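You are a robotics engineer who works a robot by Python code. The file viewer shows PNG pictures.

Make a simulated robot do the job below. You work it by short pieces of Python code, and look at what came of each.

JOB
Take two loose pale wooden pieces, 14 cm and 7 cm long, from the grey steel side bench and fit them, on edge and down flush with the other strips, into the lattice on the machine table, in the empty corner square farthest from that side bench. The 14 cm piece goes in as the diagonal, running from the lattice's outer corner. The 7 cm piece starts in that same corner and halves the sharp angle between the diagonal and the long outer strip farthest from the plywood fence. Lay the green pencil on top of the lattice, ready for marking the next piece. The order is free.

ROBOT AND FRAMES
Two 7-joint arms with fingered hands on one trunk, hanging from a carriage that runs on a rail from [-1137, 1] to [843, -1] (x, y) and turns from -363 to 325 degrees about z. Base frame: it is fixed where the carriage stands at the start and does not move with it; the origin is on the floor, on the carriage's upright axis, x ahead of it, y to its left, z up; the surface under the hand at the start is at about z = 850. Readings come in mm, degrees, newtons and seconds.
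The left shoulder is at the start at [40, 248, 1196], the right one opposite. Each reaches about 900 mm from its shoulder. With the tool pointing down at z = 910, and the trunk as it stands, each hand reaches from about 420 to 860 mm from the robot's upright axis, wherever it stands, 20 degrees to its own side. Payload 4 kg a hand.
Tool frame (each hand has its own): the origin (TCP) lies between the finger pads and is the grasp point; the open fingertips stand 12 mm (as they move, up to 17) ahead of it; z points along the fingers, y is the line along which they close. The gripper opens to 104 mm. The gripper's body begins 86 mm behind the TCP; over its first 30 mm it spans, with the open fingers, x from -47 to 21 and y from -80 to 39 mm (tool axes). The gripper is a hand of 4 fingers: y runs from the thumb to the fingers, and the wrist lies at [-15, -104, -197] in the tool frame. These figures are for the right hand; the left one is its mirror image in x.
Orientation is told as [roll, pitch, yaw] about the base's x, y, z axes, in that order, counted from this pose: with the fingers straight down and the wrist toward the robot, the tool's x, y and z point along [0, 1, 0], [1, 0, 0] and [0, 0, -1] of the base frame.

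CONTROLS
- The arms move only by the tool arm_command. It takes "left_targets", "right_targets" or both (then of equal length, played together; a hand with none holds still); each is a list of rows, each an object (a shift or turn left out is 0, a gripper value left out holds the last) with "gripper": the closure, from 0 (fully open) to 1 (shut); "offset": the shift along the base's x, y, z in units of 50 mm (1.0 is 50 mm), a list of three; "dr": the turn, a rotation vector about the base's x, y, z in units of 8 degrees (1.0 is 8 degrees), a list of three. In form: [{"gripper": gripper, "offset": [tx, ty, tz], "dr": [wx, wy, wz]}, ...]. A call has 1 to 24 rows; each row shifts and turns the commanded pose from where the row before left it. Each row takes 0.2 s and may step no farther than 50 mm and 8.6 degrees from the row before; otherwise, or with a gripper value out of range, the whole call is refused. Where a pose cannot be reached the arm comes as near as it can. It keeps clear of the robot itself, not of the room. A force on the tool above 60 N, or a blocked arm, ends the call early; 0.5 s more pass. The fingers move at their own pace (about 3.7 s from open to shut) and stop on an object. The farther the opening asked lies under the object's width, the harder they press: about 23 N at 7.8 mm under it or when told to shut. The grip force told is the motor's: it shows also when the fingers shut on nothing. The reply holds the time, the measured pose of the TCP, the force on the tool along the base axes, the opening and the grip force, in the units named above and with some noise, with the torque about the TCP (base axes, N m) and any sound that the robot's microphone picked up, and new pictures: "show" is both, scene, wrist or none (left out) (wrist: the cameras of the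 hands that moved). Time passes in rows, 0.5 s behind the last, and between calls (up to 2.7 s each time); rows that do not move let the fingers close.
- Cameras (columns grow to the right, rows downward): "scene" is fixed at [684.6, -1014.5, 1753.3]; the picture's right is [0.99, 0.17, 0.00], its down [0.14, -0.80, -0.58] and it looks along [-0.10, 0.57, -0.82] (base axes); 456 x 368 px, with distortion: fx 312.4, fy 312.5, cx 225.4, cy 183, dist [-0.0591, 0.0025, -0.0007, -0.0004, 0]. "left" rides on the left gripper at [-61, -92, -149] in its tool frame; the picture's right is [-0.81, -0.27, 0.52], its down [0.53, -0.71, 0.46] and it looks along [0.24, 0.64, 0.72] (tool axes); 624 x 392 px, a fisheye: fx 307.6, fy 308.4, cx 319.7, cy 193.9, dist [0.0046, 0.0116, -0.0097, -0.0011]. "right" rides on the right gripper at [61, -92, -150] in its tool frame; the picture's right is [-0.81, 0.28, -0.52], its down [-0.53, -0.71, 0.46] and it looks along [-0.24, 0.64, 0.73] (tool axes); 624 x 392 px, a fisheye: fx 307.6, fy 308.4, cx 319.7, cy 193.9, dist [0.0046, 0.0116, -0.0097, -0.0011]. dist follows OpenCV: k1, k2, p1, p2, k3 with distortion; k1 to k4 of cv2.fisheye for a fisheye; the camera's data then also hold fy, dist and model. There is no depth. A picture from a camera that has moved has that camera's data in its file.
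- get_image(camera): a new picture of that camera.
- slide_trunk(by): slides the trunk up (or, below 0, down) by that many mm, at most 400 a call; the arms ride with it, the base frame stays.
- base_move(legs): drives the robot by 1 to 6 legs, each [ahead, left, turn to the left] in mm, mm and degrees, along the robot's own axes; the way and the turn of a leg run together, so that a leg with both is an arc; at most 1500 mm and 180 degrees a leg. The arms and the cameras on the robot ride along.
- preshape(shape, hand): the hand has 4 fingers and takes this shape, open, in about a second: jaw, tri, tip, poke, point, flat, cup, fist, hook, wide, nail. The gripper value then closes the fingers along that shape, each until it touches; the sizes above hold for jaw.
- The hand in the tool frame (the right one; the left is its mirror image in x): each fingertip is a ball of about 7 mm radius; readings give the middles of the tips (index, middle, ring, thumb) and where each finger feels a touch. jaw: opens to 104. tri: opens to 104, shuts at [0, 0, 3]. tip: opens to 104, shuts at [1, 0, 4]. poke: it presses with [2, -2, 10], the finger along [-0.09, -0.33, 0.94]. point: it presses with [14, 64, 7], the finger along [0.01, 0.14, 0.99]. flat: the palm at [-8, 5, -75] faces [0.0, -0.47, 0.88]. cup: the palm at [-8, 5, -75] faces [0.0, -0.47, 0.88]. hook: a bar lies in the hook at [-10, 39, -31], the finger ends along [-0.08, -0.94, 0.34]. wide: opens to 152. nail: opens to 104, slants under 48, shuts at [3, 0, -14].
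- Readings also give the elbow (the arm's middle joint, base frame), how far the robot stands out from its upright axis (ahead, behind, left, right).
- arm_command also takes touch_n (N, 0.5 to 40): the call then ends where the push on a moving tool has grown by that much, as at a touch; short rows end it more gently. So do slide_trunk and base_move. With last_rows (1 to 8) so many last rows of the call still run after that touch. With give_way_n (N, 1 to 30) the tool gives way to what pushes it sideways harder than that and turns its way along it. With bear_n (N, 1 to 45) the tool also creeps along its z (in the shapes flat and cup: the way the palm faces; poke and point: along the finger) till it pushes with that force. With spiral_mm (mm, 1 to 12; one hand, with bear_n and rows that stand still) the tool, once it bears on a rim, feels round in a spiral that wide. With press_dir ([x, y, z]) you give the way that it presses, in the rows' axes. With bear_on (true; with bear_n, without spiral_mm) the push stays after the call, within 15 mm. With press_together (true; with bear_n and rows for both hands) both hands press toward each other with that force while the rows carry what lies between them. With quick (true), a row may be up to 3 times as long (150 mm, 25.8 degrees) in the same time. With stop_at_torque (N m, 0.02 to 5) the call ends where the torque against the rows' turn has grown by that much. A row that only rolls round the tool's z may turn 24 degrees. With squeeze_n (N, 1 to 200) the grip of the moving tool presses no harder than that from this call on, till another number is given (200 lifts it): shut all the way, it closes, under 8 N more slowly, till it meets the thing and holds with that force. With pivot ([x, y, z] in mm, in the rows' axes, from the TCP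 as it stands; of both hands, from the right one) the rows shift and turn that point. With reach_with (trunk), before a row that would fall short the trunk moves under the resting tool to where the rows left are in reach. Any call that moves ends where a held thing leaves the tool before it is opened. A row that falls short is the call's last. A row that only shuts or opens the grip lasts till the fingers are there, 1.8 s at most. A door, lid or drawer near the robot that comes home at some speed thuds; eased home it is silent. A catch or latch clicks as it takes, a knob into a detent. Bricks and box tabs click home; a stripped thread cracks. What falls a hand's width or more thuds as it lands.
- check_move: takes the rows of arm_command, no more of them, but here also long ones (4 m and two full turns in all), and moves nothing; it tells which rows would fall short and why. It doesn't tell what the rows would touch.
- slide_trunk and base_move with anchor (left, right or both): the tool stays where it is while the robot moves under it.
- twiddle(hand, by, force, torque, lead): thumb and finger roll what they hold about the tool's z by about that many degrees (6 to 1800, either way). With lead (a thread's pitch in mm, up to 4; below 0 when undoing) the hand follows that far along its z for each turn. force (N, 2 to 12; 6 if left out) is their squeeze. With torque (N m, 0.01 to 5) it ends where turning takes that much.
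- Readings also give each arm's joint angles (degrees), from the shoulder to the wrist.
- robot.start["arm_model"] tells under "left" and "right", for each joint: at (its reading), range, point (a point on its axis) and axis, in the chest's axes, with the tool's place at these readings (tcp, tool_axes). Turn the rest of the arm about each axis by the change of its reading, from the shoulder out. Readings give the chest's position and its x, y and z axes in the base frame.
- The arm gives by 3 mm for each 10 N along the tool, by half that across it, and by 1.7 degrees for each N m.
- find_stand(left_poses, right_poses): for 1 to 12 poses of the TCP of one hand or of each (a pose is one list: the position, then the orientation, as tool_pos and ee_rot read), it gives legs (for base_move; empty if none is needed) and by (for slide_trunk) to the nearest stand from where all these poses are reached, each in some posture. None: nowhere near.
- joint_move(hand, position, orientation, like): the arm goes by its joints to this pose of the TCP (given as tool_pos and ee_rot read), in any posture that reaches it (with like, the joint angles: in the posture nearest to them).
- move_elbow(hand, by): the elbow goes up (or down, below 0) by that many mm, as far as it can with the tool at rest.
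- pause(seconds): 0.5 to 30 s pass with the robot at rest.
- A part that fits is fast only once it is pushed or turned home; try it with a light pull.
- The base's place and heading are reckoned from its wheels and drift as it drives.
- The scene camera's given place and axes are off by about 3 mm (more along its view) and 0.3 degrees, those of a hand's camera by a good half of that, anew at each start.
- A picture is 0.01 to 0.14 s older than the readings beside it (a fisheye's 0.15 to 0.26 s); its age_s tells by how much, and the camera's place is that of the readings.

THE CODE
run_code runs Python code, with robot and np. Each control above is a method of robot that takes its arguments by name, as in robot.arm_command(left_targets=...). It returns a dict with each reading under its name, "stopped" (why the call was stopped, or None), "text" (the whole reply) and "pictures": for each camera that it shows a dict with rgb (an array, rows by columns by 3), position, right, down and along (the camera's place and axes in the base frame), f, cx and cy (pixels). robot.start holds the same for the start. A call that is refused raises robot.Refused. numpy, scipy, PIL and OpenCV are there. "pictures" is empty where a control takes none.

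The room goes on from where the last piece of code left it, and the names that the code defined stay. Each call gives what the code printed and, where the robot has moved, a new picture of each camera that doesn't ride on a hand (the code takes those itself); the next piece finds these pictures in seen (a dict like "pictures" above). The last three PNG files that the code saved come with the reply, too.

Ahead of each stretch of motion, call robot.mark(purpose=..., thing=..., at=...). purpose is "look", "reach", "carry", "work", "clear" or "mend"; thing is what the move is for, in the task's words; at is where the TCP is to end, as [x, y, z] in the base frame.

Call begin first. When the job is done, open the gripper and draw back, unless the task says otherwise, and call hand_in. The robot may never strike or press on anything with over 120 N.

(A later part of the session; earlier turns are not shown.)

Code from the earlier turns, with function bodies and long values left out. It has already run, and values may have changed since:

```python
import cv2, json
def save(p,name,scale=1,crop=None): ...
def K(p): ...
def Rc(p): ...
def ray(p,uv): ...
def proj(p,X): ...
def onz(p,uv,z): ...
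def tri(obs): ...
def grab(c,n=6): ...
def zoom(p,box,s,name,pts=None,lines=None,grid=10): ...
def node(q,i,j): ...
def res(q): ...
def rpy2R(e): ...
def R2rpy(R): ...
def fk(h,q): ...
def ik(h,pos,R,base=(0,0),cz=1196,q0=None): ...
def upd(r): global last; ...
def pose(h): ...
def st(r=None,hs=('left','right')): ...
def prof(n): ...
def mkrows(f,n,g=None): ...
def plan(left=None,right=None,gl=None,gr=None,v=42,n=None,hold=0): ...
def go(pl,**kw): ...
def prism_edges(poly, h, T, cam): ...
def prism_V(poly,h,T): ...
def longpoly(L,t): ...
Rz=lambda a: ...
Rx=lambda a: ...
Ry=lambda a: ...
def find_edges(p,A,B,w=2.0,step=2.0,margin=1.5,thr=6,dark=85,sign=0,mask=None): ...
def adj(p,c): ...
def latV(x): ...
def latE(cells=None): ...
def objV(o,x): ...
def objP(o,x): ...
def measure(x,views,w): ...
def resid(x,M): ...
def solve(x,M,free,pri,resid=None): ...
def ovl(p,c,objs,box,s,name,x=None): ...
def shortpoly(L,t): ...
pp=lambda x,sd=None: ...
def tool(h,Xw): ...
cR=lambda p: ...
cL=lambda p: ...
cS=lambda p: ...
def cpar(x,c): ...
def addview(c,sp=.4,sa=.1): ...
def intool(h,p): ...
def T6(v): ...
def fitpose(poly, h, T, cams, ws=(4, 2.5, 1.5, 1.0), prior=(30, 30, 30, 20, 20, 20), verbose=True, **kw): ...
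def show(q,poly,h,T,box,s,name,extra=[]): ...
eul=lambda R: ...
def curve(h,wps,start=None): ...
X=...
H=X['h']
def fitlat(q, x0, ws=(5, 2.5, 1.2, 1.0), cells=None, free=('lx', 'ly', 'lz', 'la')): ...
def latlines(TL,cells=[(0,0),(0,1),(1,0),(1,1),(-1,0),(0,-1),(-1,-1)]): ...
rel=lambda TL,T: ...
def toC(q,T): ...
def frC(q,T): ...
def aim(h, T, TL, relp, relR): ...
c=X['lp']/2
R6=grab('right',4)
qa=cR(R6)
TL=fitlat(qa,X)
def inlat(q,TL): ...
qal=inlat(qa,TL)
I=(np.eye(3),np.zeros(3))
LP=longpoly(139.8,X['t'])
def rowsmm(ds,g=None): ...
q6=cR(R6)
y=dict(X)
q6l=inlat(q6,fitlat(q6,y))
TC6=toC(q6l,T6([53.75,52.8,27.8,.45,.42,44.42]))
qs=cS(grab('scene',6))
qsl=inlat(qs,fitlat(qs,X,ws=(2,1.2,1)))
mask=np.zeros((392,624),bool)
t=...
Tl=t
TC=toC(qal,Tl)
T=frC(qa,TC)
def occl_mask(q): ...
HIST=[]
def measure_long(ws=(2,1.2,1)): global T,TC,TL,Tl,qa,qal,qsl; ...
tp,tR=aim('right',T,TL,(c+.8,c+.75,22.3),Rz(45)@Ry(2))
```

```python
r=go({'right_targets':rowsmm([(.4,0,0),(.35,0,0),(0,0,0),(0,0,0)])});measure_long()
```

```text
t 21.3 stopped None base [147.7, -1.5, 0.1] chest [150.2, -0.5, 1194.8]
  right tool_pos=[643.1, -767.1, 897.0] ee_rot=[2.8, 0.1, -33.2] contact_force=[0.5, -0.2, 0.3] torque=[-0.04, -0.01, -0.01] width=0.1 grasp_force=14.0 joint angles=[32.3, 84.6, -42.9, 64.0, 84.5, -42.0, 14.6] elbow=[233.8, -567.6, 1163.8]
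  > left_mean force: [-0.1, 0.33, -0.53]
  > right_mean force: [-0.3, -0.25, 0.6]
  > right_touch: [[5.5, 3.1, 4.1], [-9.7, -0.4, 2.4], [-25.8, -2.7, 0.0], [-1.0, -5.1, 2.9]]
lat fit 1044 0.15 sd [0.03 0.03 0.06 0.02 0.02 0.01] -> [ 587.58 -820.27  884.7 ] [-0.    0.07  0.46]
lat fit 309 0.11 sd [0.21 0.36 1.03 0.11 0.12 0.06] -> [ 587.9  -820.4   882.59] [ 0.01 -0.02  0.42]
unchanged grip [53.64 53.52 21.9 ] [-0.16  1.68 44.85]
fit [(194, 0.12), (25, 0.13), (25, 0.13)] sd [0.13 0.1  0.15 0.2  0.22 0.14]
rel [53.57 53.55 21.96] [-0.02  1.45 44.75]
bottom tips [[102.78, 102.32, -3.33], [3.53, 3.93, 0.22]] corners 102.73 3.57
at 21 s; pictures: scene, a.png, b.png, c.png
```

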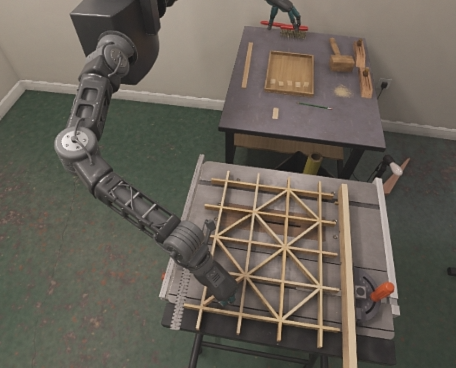

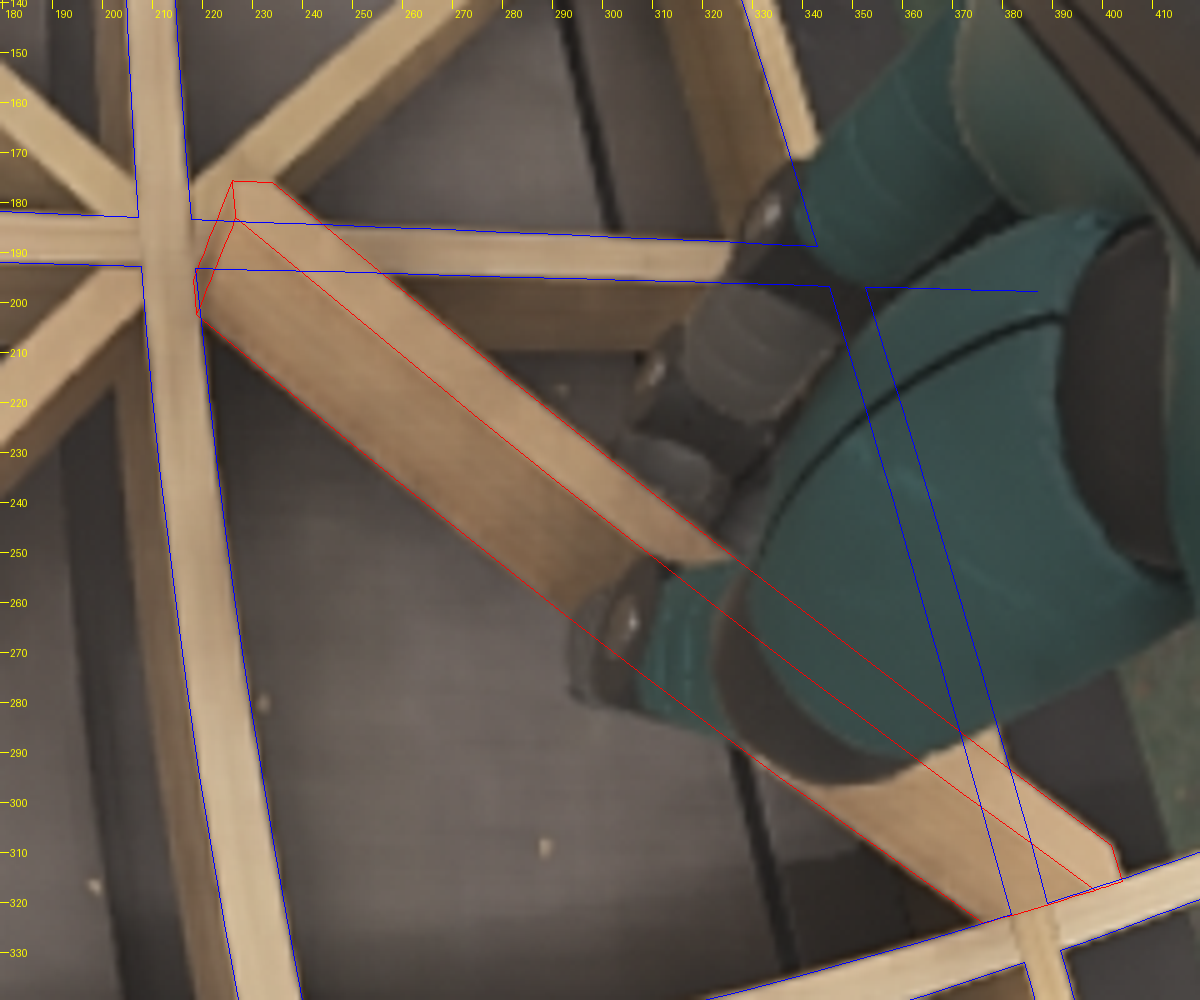

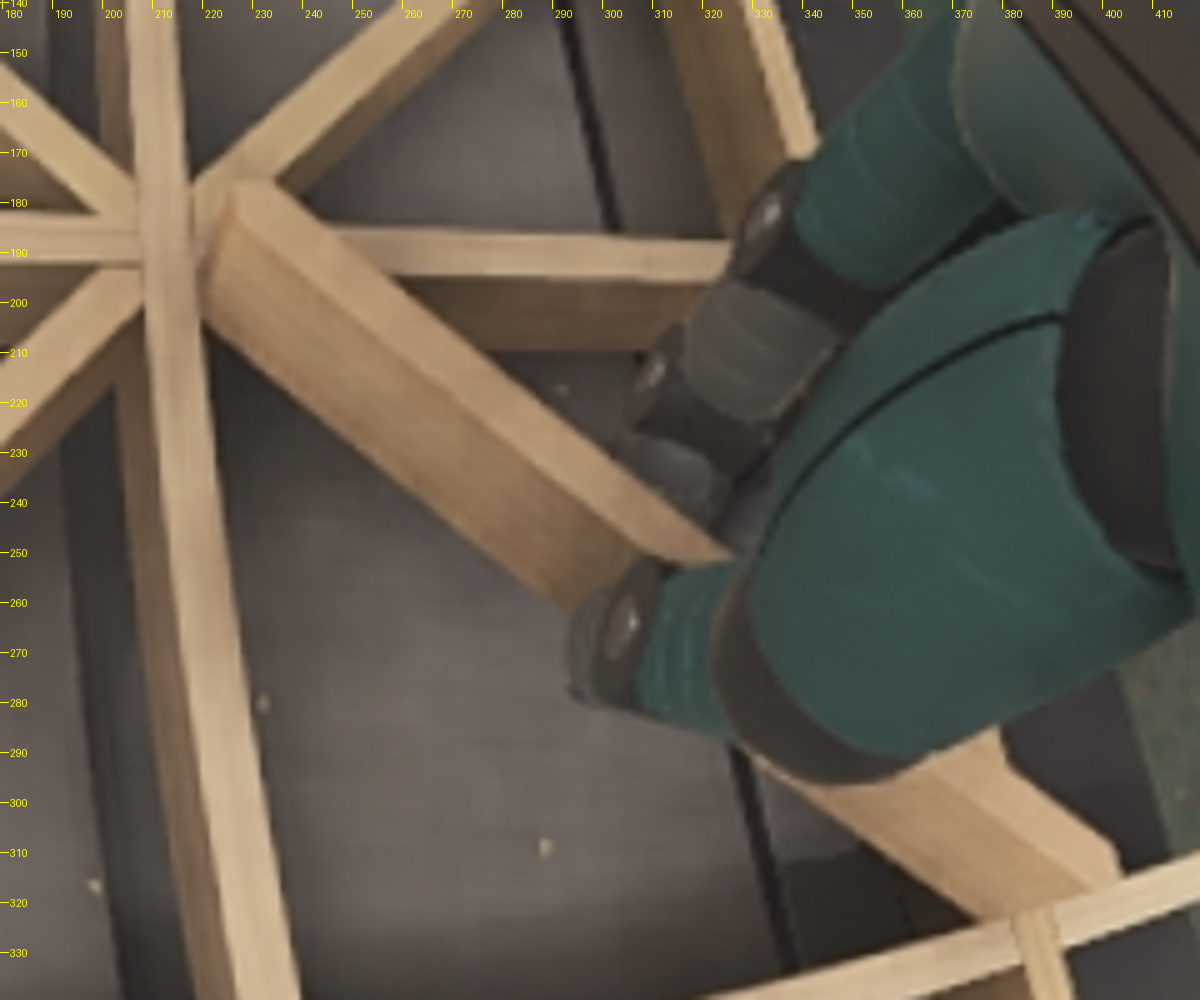

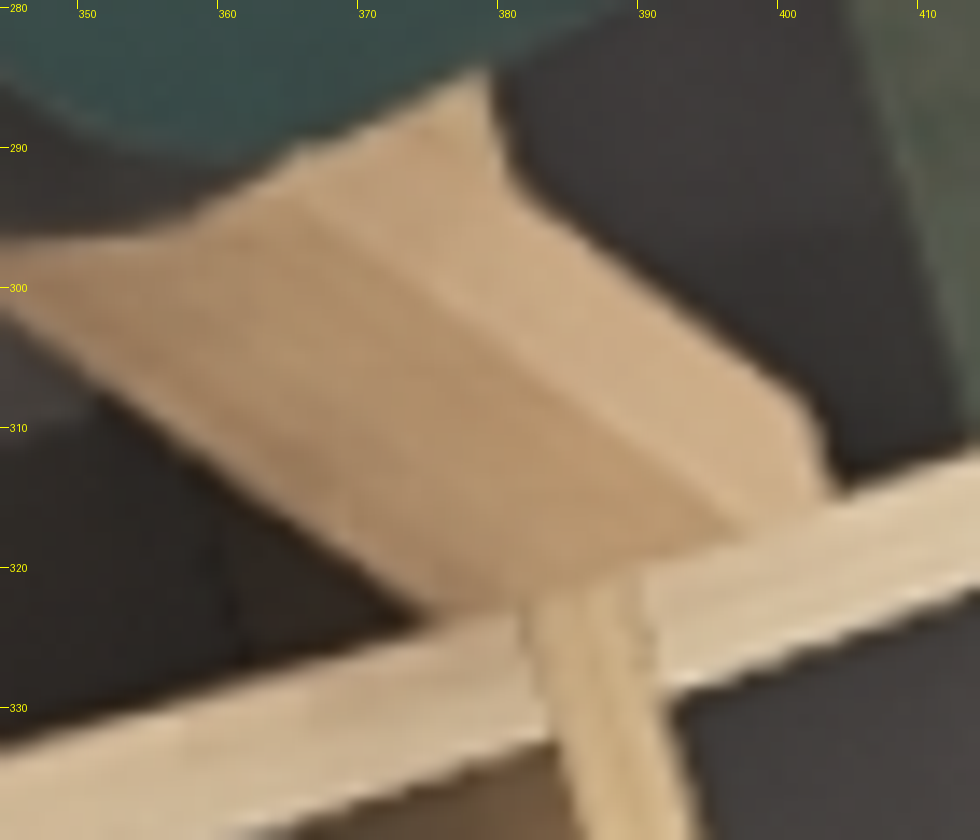

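```python
def row(d=(0,0,0),w=(0,0,0),g=None):
    r={'offset':(np.array(d,float)/50).tolist(),'dr':(np.array(w,float)/8).tolist()}
    if g is not None:r['gripper']=g
    return r
ay=np.array([-.707,.707,0])
r=go({'right_targets':[row((.15,0,0),(0,0,.35))]+[row((-.05,-.05,-.6),ay*-.48)]*3+[row(),row()]},touch_n=3);measure_long()
```

```text
t 22.7 stopped None base [147.7, -1.5, 0.1] chest [150.2, -0.5, 1194.8]
  right tool_pos=[642.7, -768.1, 896.5] ee_rot=[4.6, -0.3, -32.7] contact_force=[-0.5, 0.3, 0.7] torque=[0.05, 0.01, -0.01] width=0.1 grasp_force=14.4 joint angles=[31.5, 84.6, -42.6, 63.0, 88.2, -40.8, 11.8] elbow=[238.7, -571.5, 1165.0]
  > left_mean force: [-0.46, 0.09, -0.2]
  > right_mean force: [0.11, 0.03, 0.22]
  > right_touch: [[6.1, 3.0, 3.7], [-10.0, 0.2, 2.9], [-25.8, -2.7, -0.2], [-0.8, -4.8, 3.0]]
lat fit 1104 0.16 sd [0.03 0.03 0.05 0.02 0.02 0.01] -> [ 588.29 -820.58  884.1 ] [0.11 0.02 0.53]
lat fit 309 0.1 sd [0.21 0.35 1.02 0.11 0.12 0.06] -> [ 588.13 -820.85  883.19] [-0.03 -0.02  0.49]
unchanged grip [53.6  52.84 20.16] [ 0.04 -0.15 45.18]
fit [(199, 0.13), (24, 0.08), (24, 0.08)] sd [0.12 0.1  0.16 0.19 0.21 0.13]
rel [53.2  52.64 20.16] [-0.12 -2.21 45.32]
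bottom tips [[102.99, 102.92, -0.65], [4.76, 3.59, -6.03]] corners 102.73 3.57
at 23 s; pictures: scene, a.png, b.png, c.png
```

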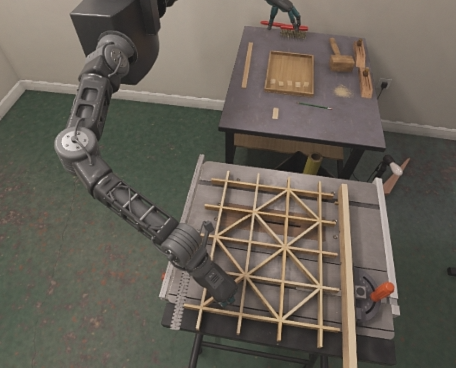

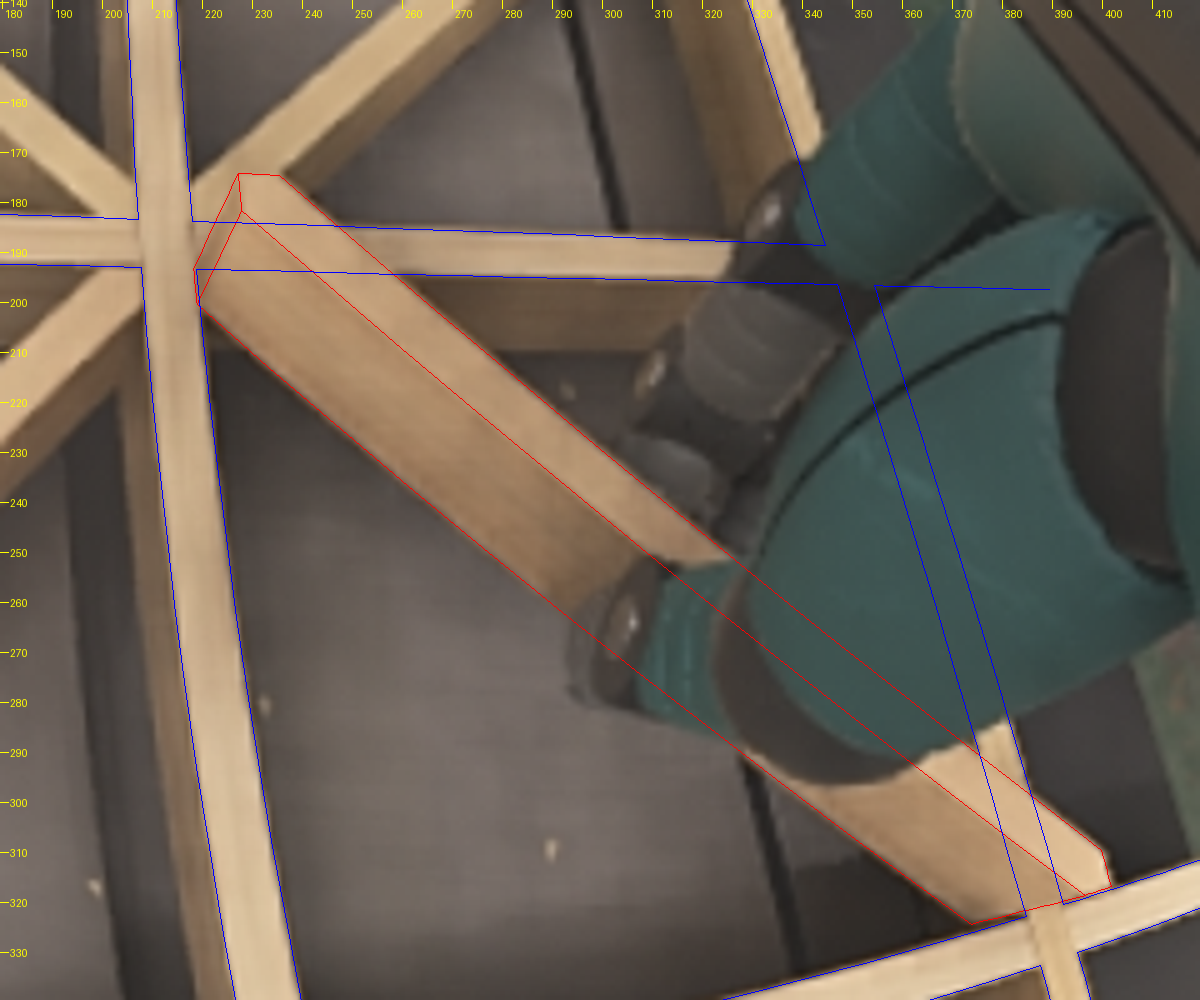

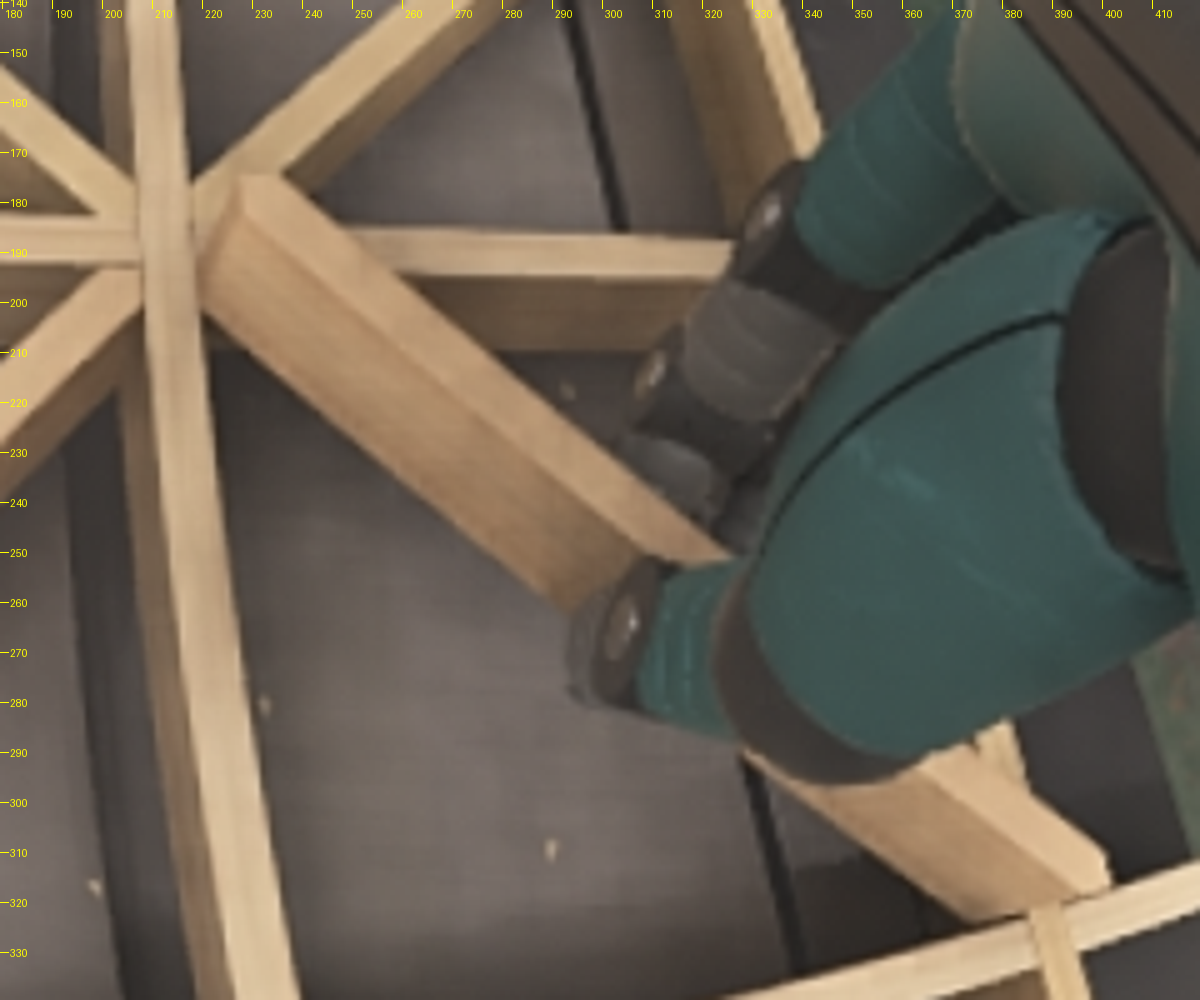

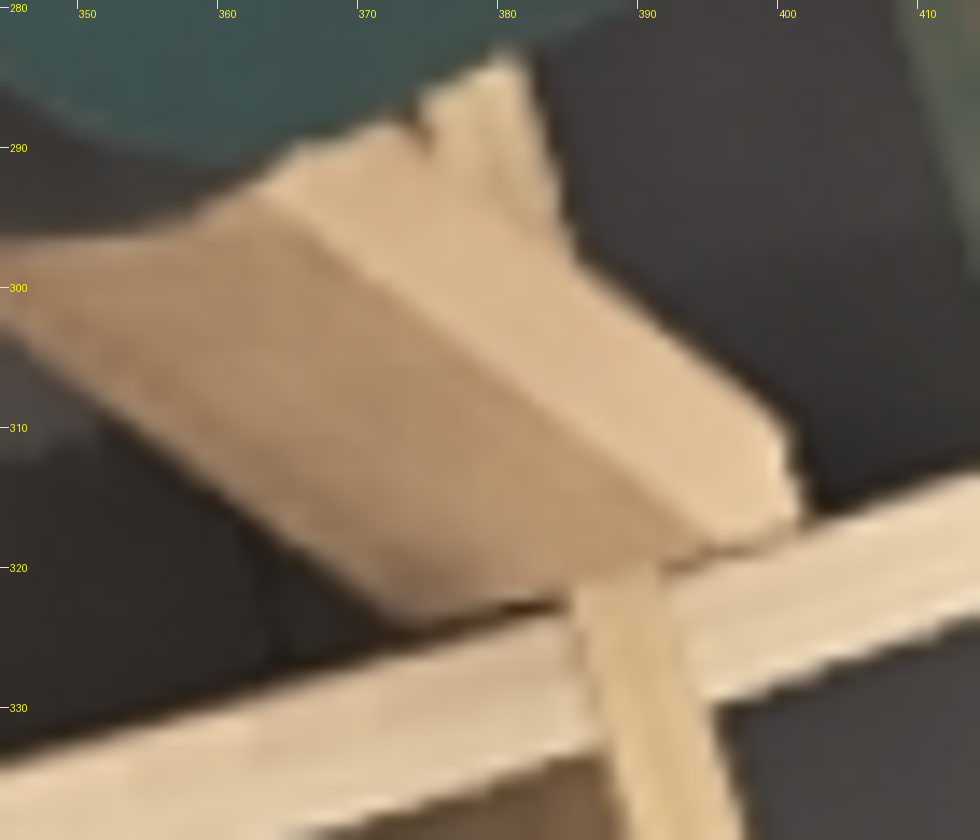

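```python
r=go({'right_targets':[row((-.55,-.05,0),(0,0,-.3))]+[row((0,0,-1.2),ay*.45)]*3+[row((0,0,-1.4)),row(),row()]},touch_n=3);measure_long((3,2,1.2,1))
```

```text
t 24.3 stopped None base [147.7, -1.5, 0.1] chest [150.3, -0.5, 1194.8]
  right tool_pos=[642.5, -767.2, 890.6] ee_rot=[3.2, 0.3, -32.9] contact_force=[1.1, -0.7, -0.6] torque=[0.07, -0.04, 0.02] width=0.1 grasp_force=14.3 joint angles=[31.8, 84.1, -42.9, 63.2, 85.6, -41.2, 13.3] elbow=[235.5, -568.5, 1158.5]
  > left_mean force: [0.3, 0.15, -0.06]
  > right_mean force: [0.04, -0.18, 0.38]
  > right_touch: [[6.5, 3.3, 4.8], [-9.0, 0.1, 3.5], [-26.1, -2.8, 0.1], [-1.0, -4.8, 3.0]]
lat fit 1039 0.17 sd [0.03 0.03 0.05 0.02 0.02 0.01] -> [ 587.89 -820.67  884.3 ] [0.1  0.06 0.42]
lat fit 310 0.1 sd [0.22 0.35 1.02 0.11 0.12 0.06] -> [ 588.12 -820.79  883.18] [-0.03 -0.02  0.48]
unchanged grip [52.75 53.01 14.73] [-0.05 -0.88 45.21]
fit [(175, 0.14), (24, 0.07), (24, 0.07)] sd [0.14 0.1  0.16 0.29 0.22 0.15]
rel [52.58 52.97 14.75] [-0.62 -1.83 45.14]
bottom tips [[102.57, 102.84, -6.52], [4.0, 3.8, -10.99]] corners 102.73 3.57
at 24 s; pictures: scene, a.png, b.png, c.png
```

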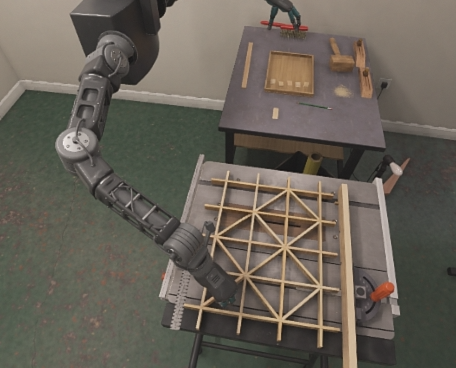

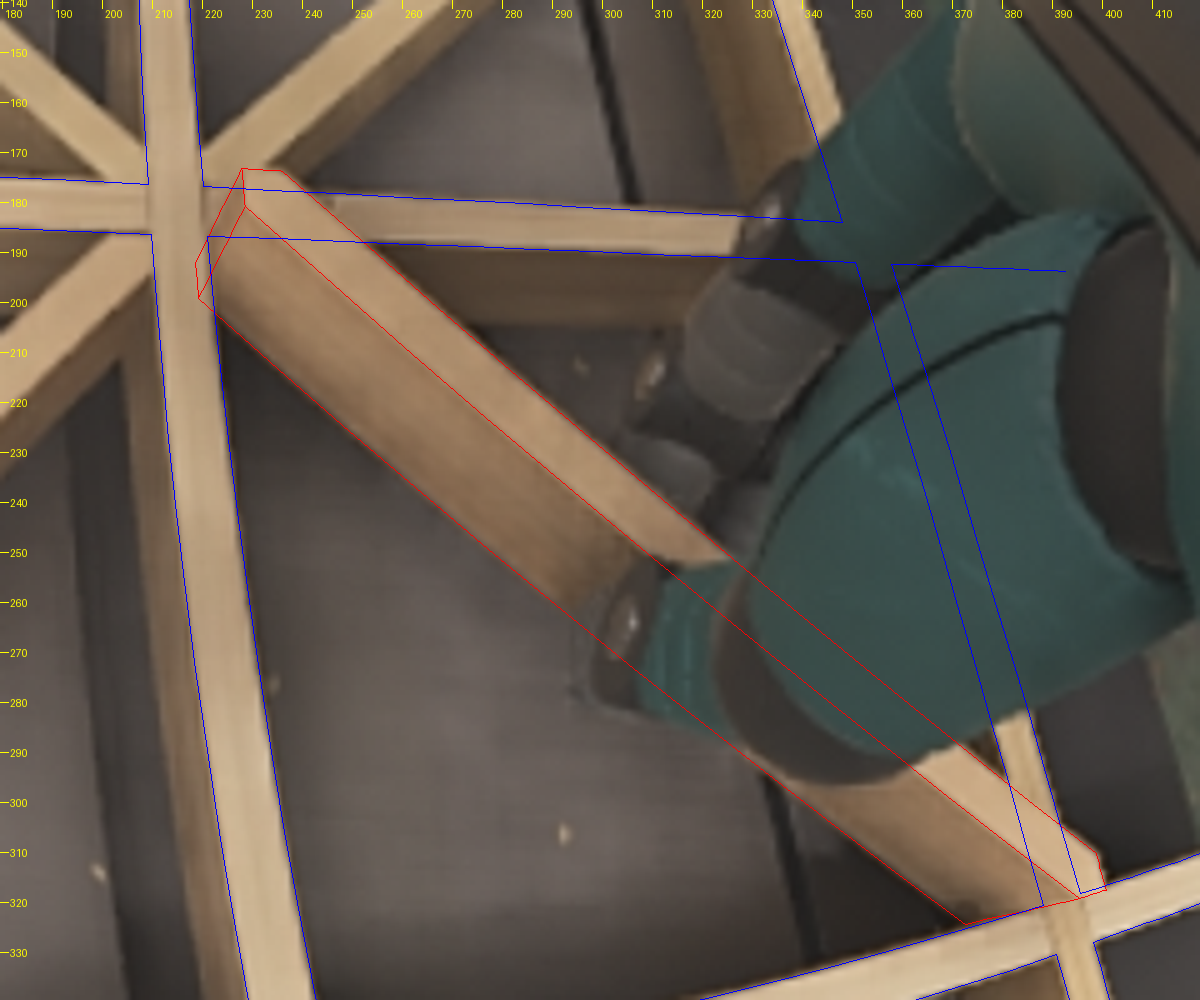

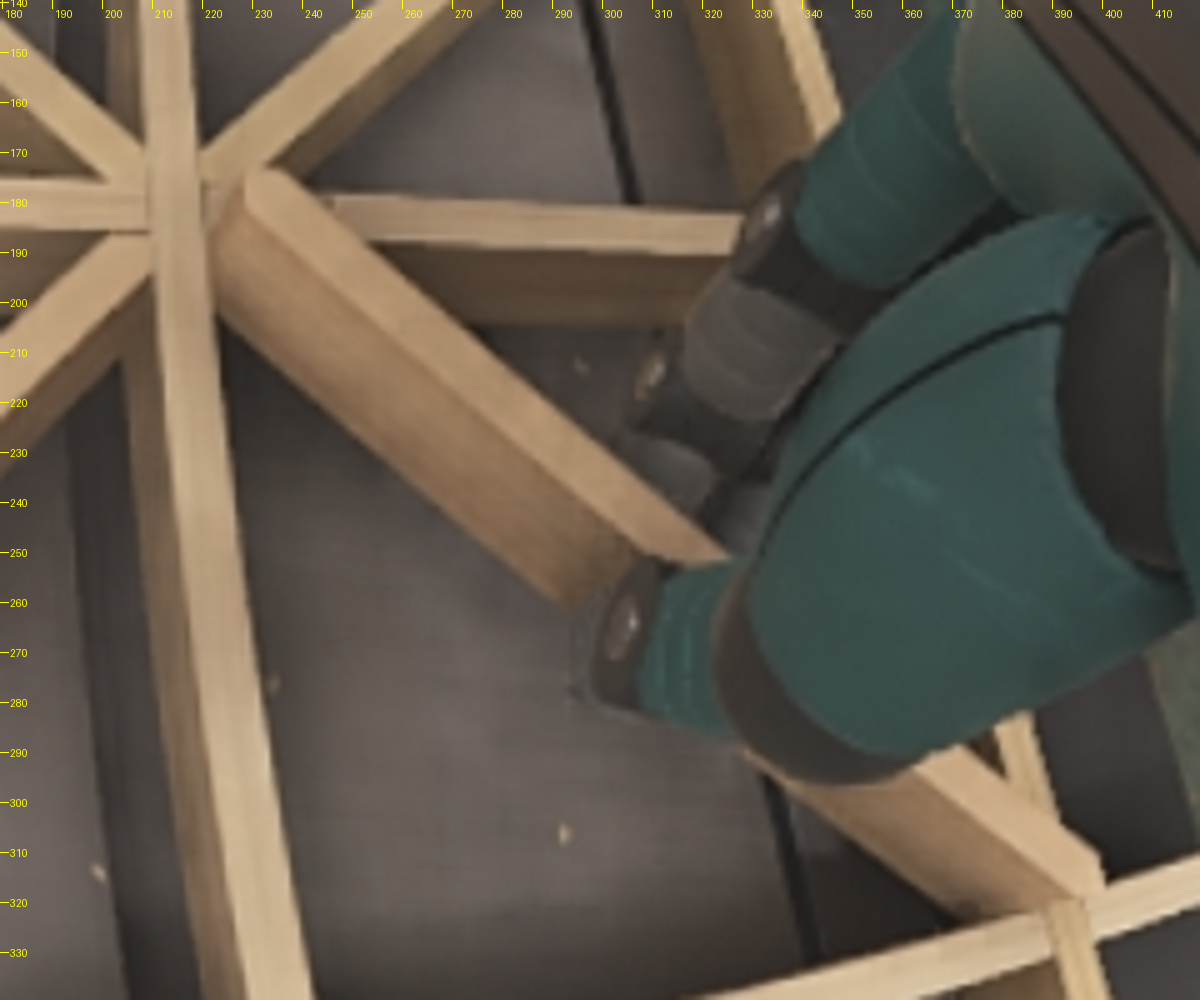

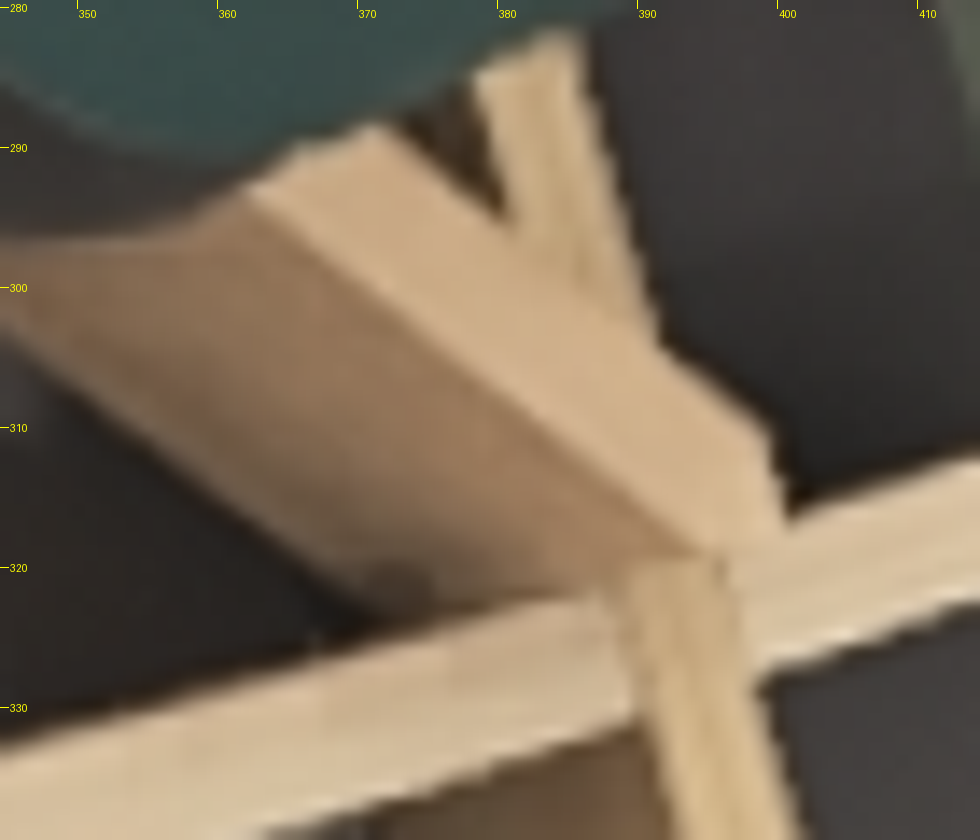

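```python
r=go({'right_targets':[row((.12,.04,-2),ay*.55)]*3+[row((0,0,-2))]*3+[row((0,0,-1))]*5+[row(),row()]},touch_n=5);measure_long((3,2,1.2,1))
```

```text
t 27.1 stopped None base [147.7, -1.5, 0.1] chest [150.4, -0.6, 1194.9]
  right tool_pos=[642.6, -768.2, 875.7] ee_rot=[1.4, 0.4, -33.0] contact_force=[-1.4, 0.6, 3.9] torque=[0.02, 0.02, -0.05] width=0.1 grasp_force=14.1 joint angles=[31.8, 82.5, -43.4, 62.4, 82.1, -40.9, 14.6] elbow=[241.7, -565.2, 1153.0]
  > left_mean force: [-0.38, 0.04, -0.05]
  > right_mean force: [-0.61, 1.33, 3.94]
  > right_touch: [[5.9, 2.8, 3.7], [-8.6, 0.2, 2.8], [-26.5, -3.0, -0.3], [-0.3, -5.2, 2.4]]
lat fit 1127 0.21 sd [0.03 0.02 0.05 0.02 0.02 0.01] -> [ 587.91 -821.06  883.32] [0.03 0.09 0.6 ]
lat fit 304 0.11 sd [0.23 0.37 1.05 0.11 0.12 0.06] -> [ 588.05 -821.08  883.07] [-0.02 -0.08  0.5 ]
unchanged grip [53.24 52.73 -0.22] [-0.79 -0.02 44.98]
fit [(166, 0.1), (17, 0.23), (17, 0.23)] sd [0.23 0.12 0.19 0.3  0.27 0.17]
rel [53.07 52.55  0.09] [-0.63  0.73 44.31]
bottom tips [[103.05, 100.98, -24.32], [3.02, 3.33, -22.54]] corners 102.73 3.57
at 27 s; pictures: scene, a.png, b.png, c.png
```

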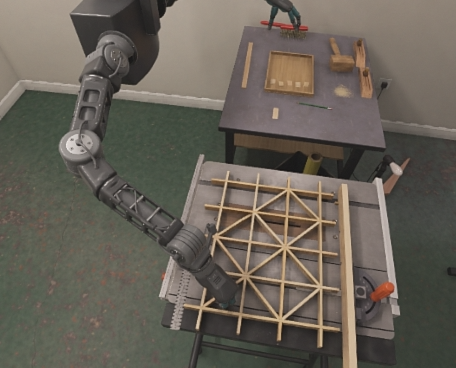

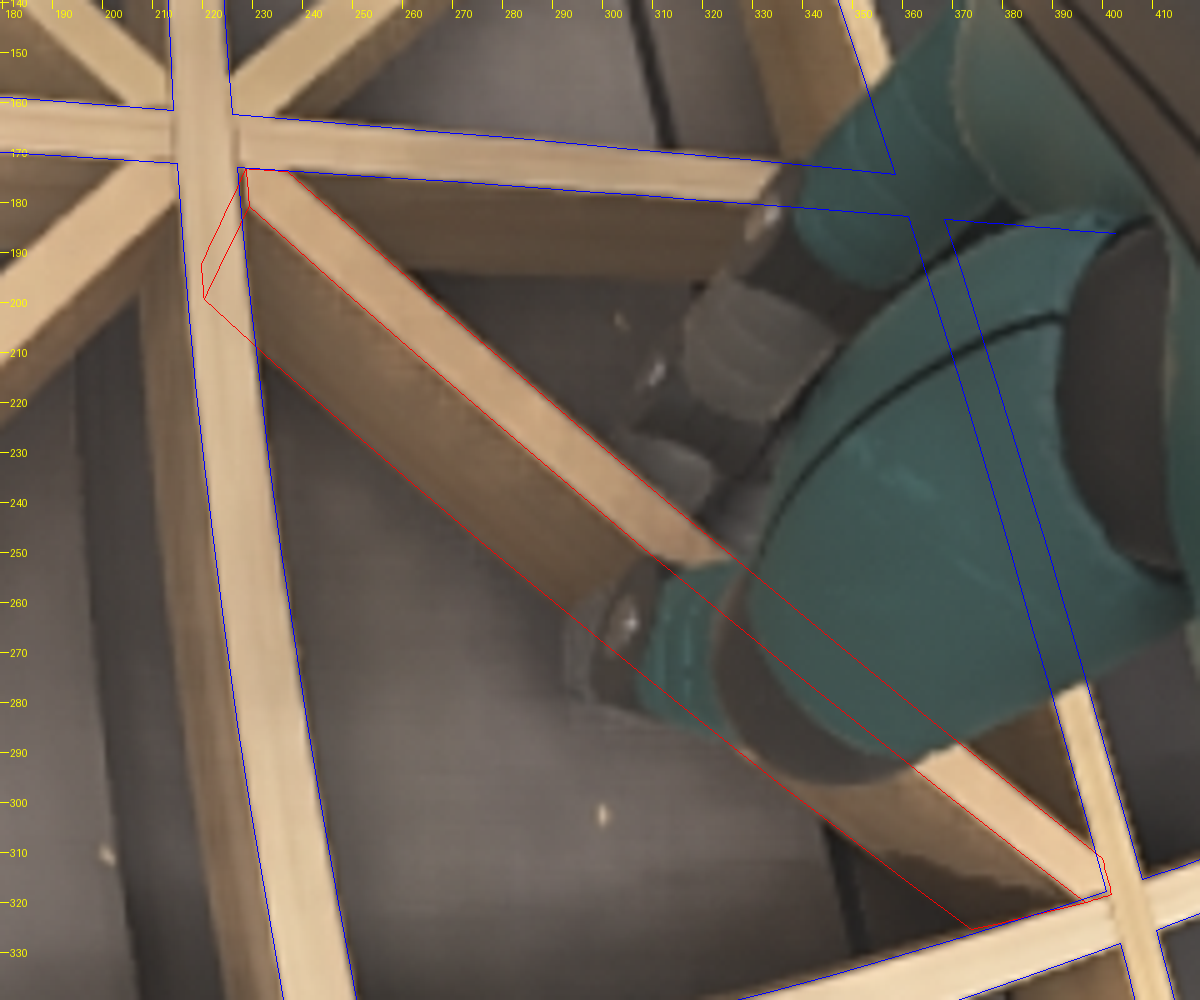

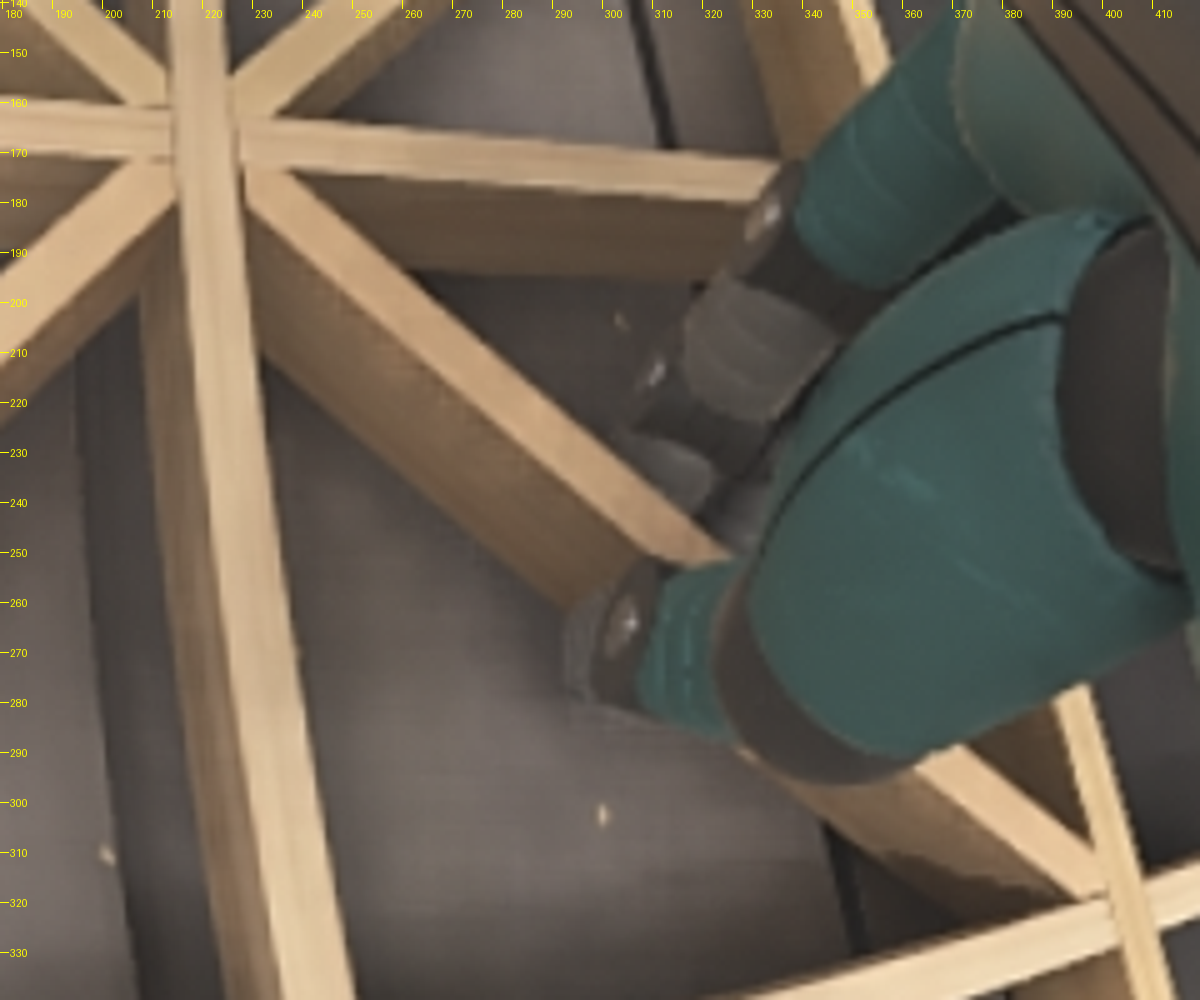

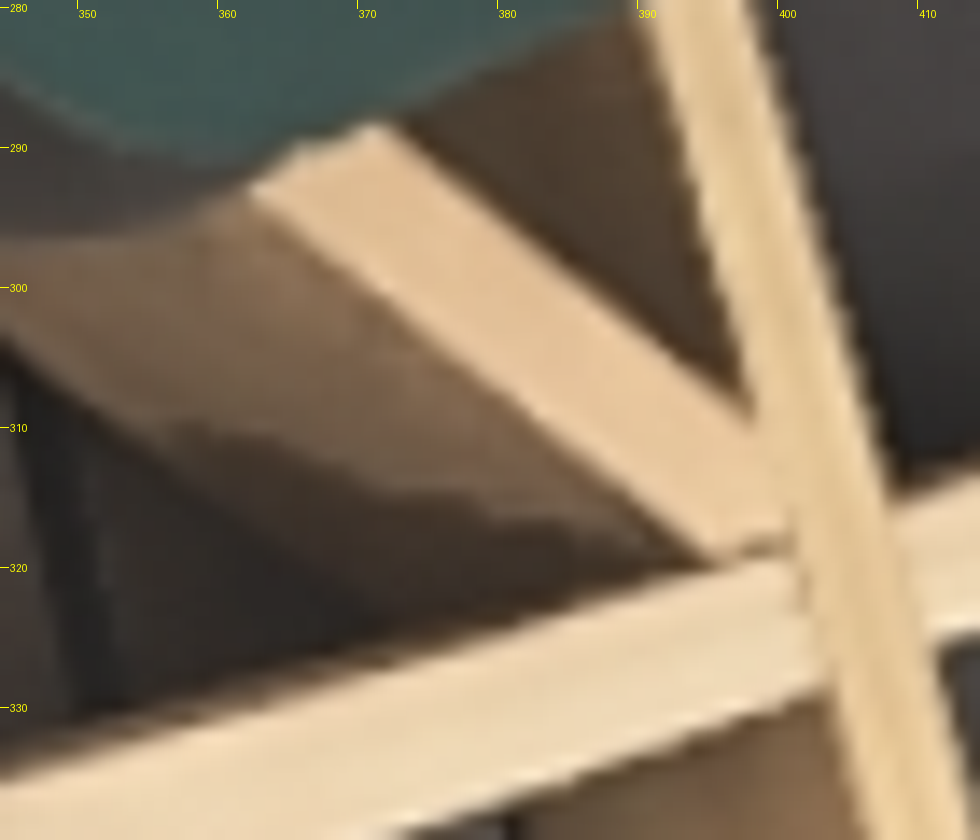

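```python
robot.mark(purpose='clear',thing='14 cm wooden piece',at=[643,-755,945])
r=go({'right_targets':[row(g=.8),row((0,0,4)),row((0,0,10)),row((0,0,18)),row((0,4,22)),row((0,9,15))]})
R8=grab('right',4);S8=grab('scene',6);L8=grab('left',4)
qa=cR(R8);y=dict(X);y['T']=TL;TL=fitlat(qa,y);qal=inlat(qa,TL)
TD=(Rz(45),np.array([c,c,0]))
show(qal,LP,H,TD,(150,150,420,380),4,'a.png');zoom(qal,(150,150,420,380),4,'b.png');save(L8,'l.png',2)
```

```text
t 30.0 stopped None base [147.7, -1.5, 0.1] chest [150.4, -0.5, 1194.8]
  right tool_pos=[641.2, -754.6, 944.6] ee_rot=[1.3, 0.4, -32.9] contact_force=[0.9, 0.6, -0.9] torque=[0.0, 0.0, -0.01] width=19.8 grasp_force=0.0 joint angles=[33.8, 88.5, -41.0, 70.1, 81.4, -47.3, 18.7] elbow=[226.6, -570.0, 1184.1]
lat fit 1094 0.15 sd [0.04 0.03 0.07 0.02 0.02 0.01] -> [ 588.54 -818.35  888.94] [0.06 0.09 0.6 ]
at 30 s; pictures: scene, a.png, b.png, l.png
```

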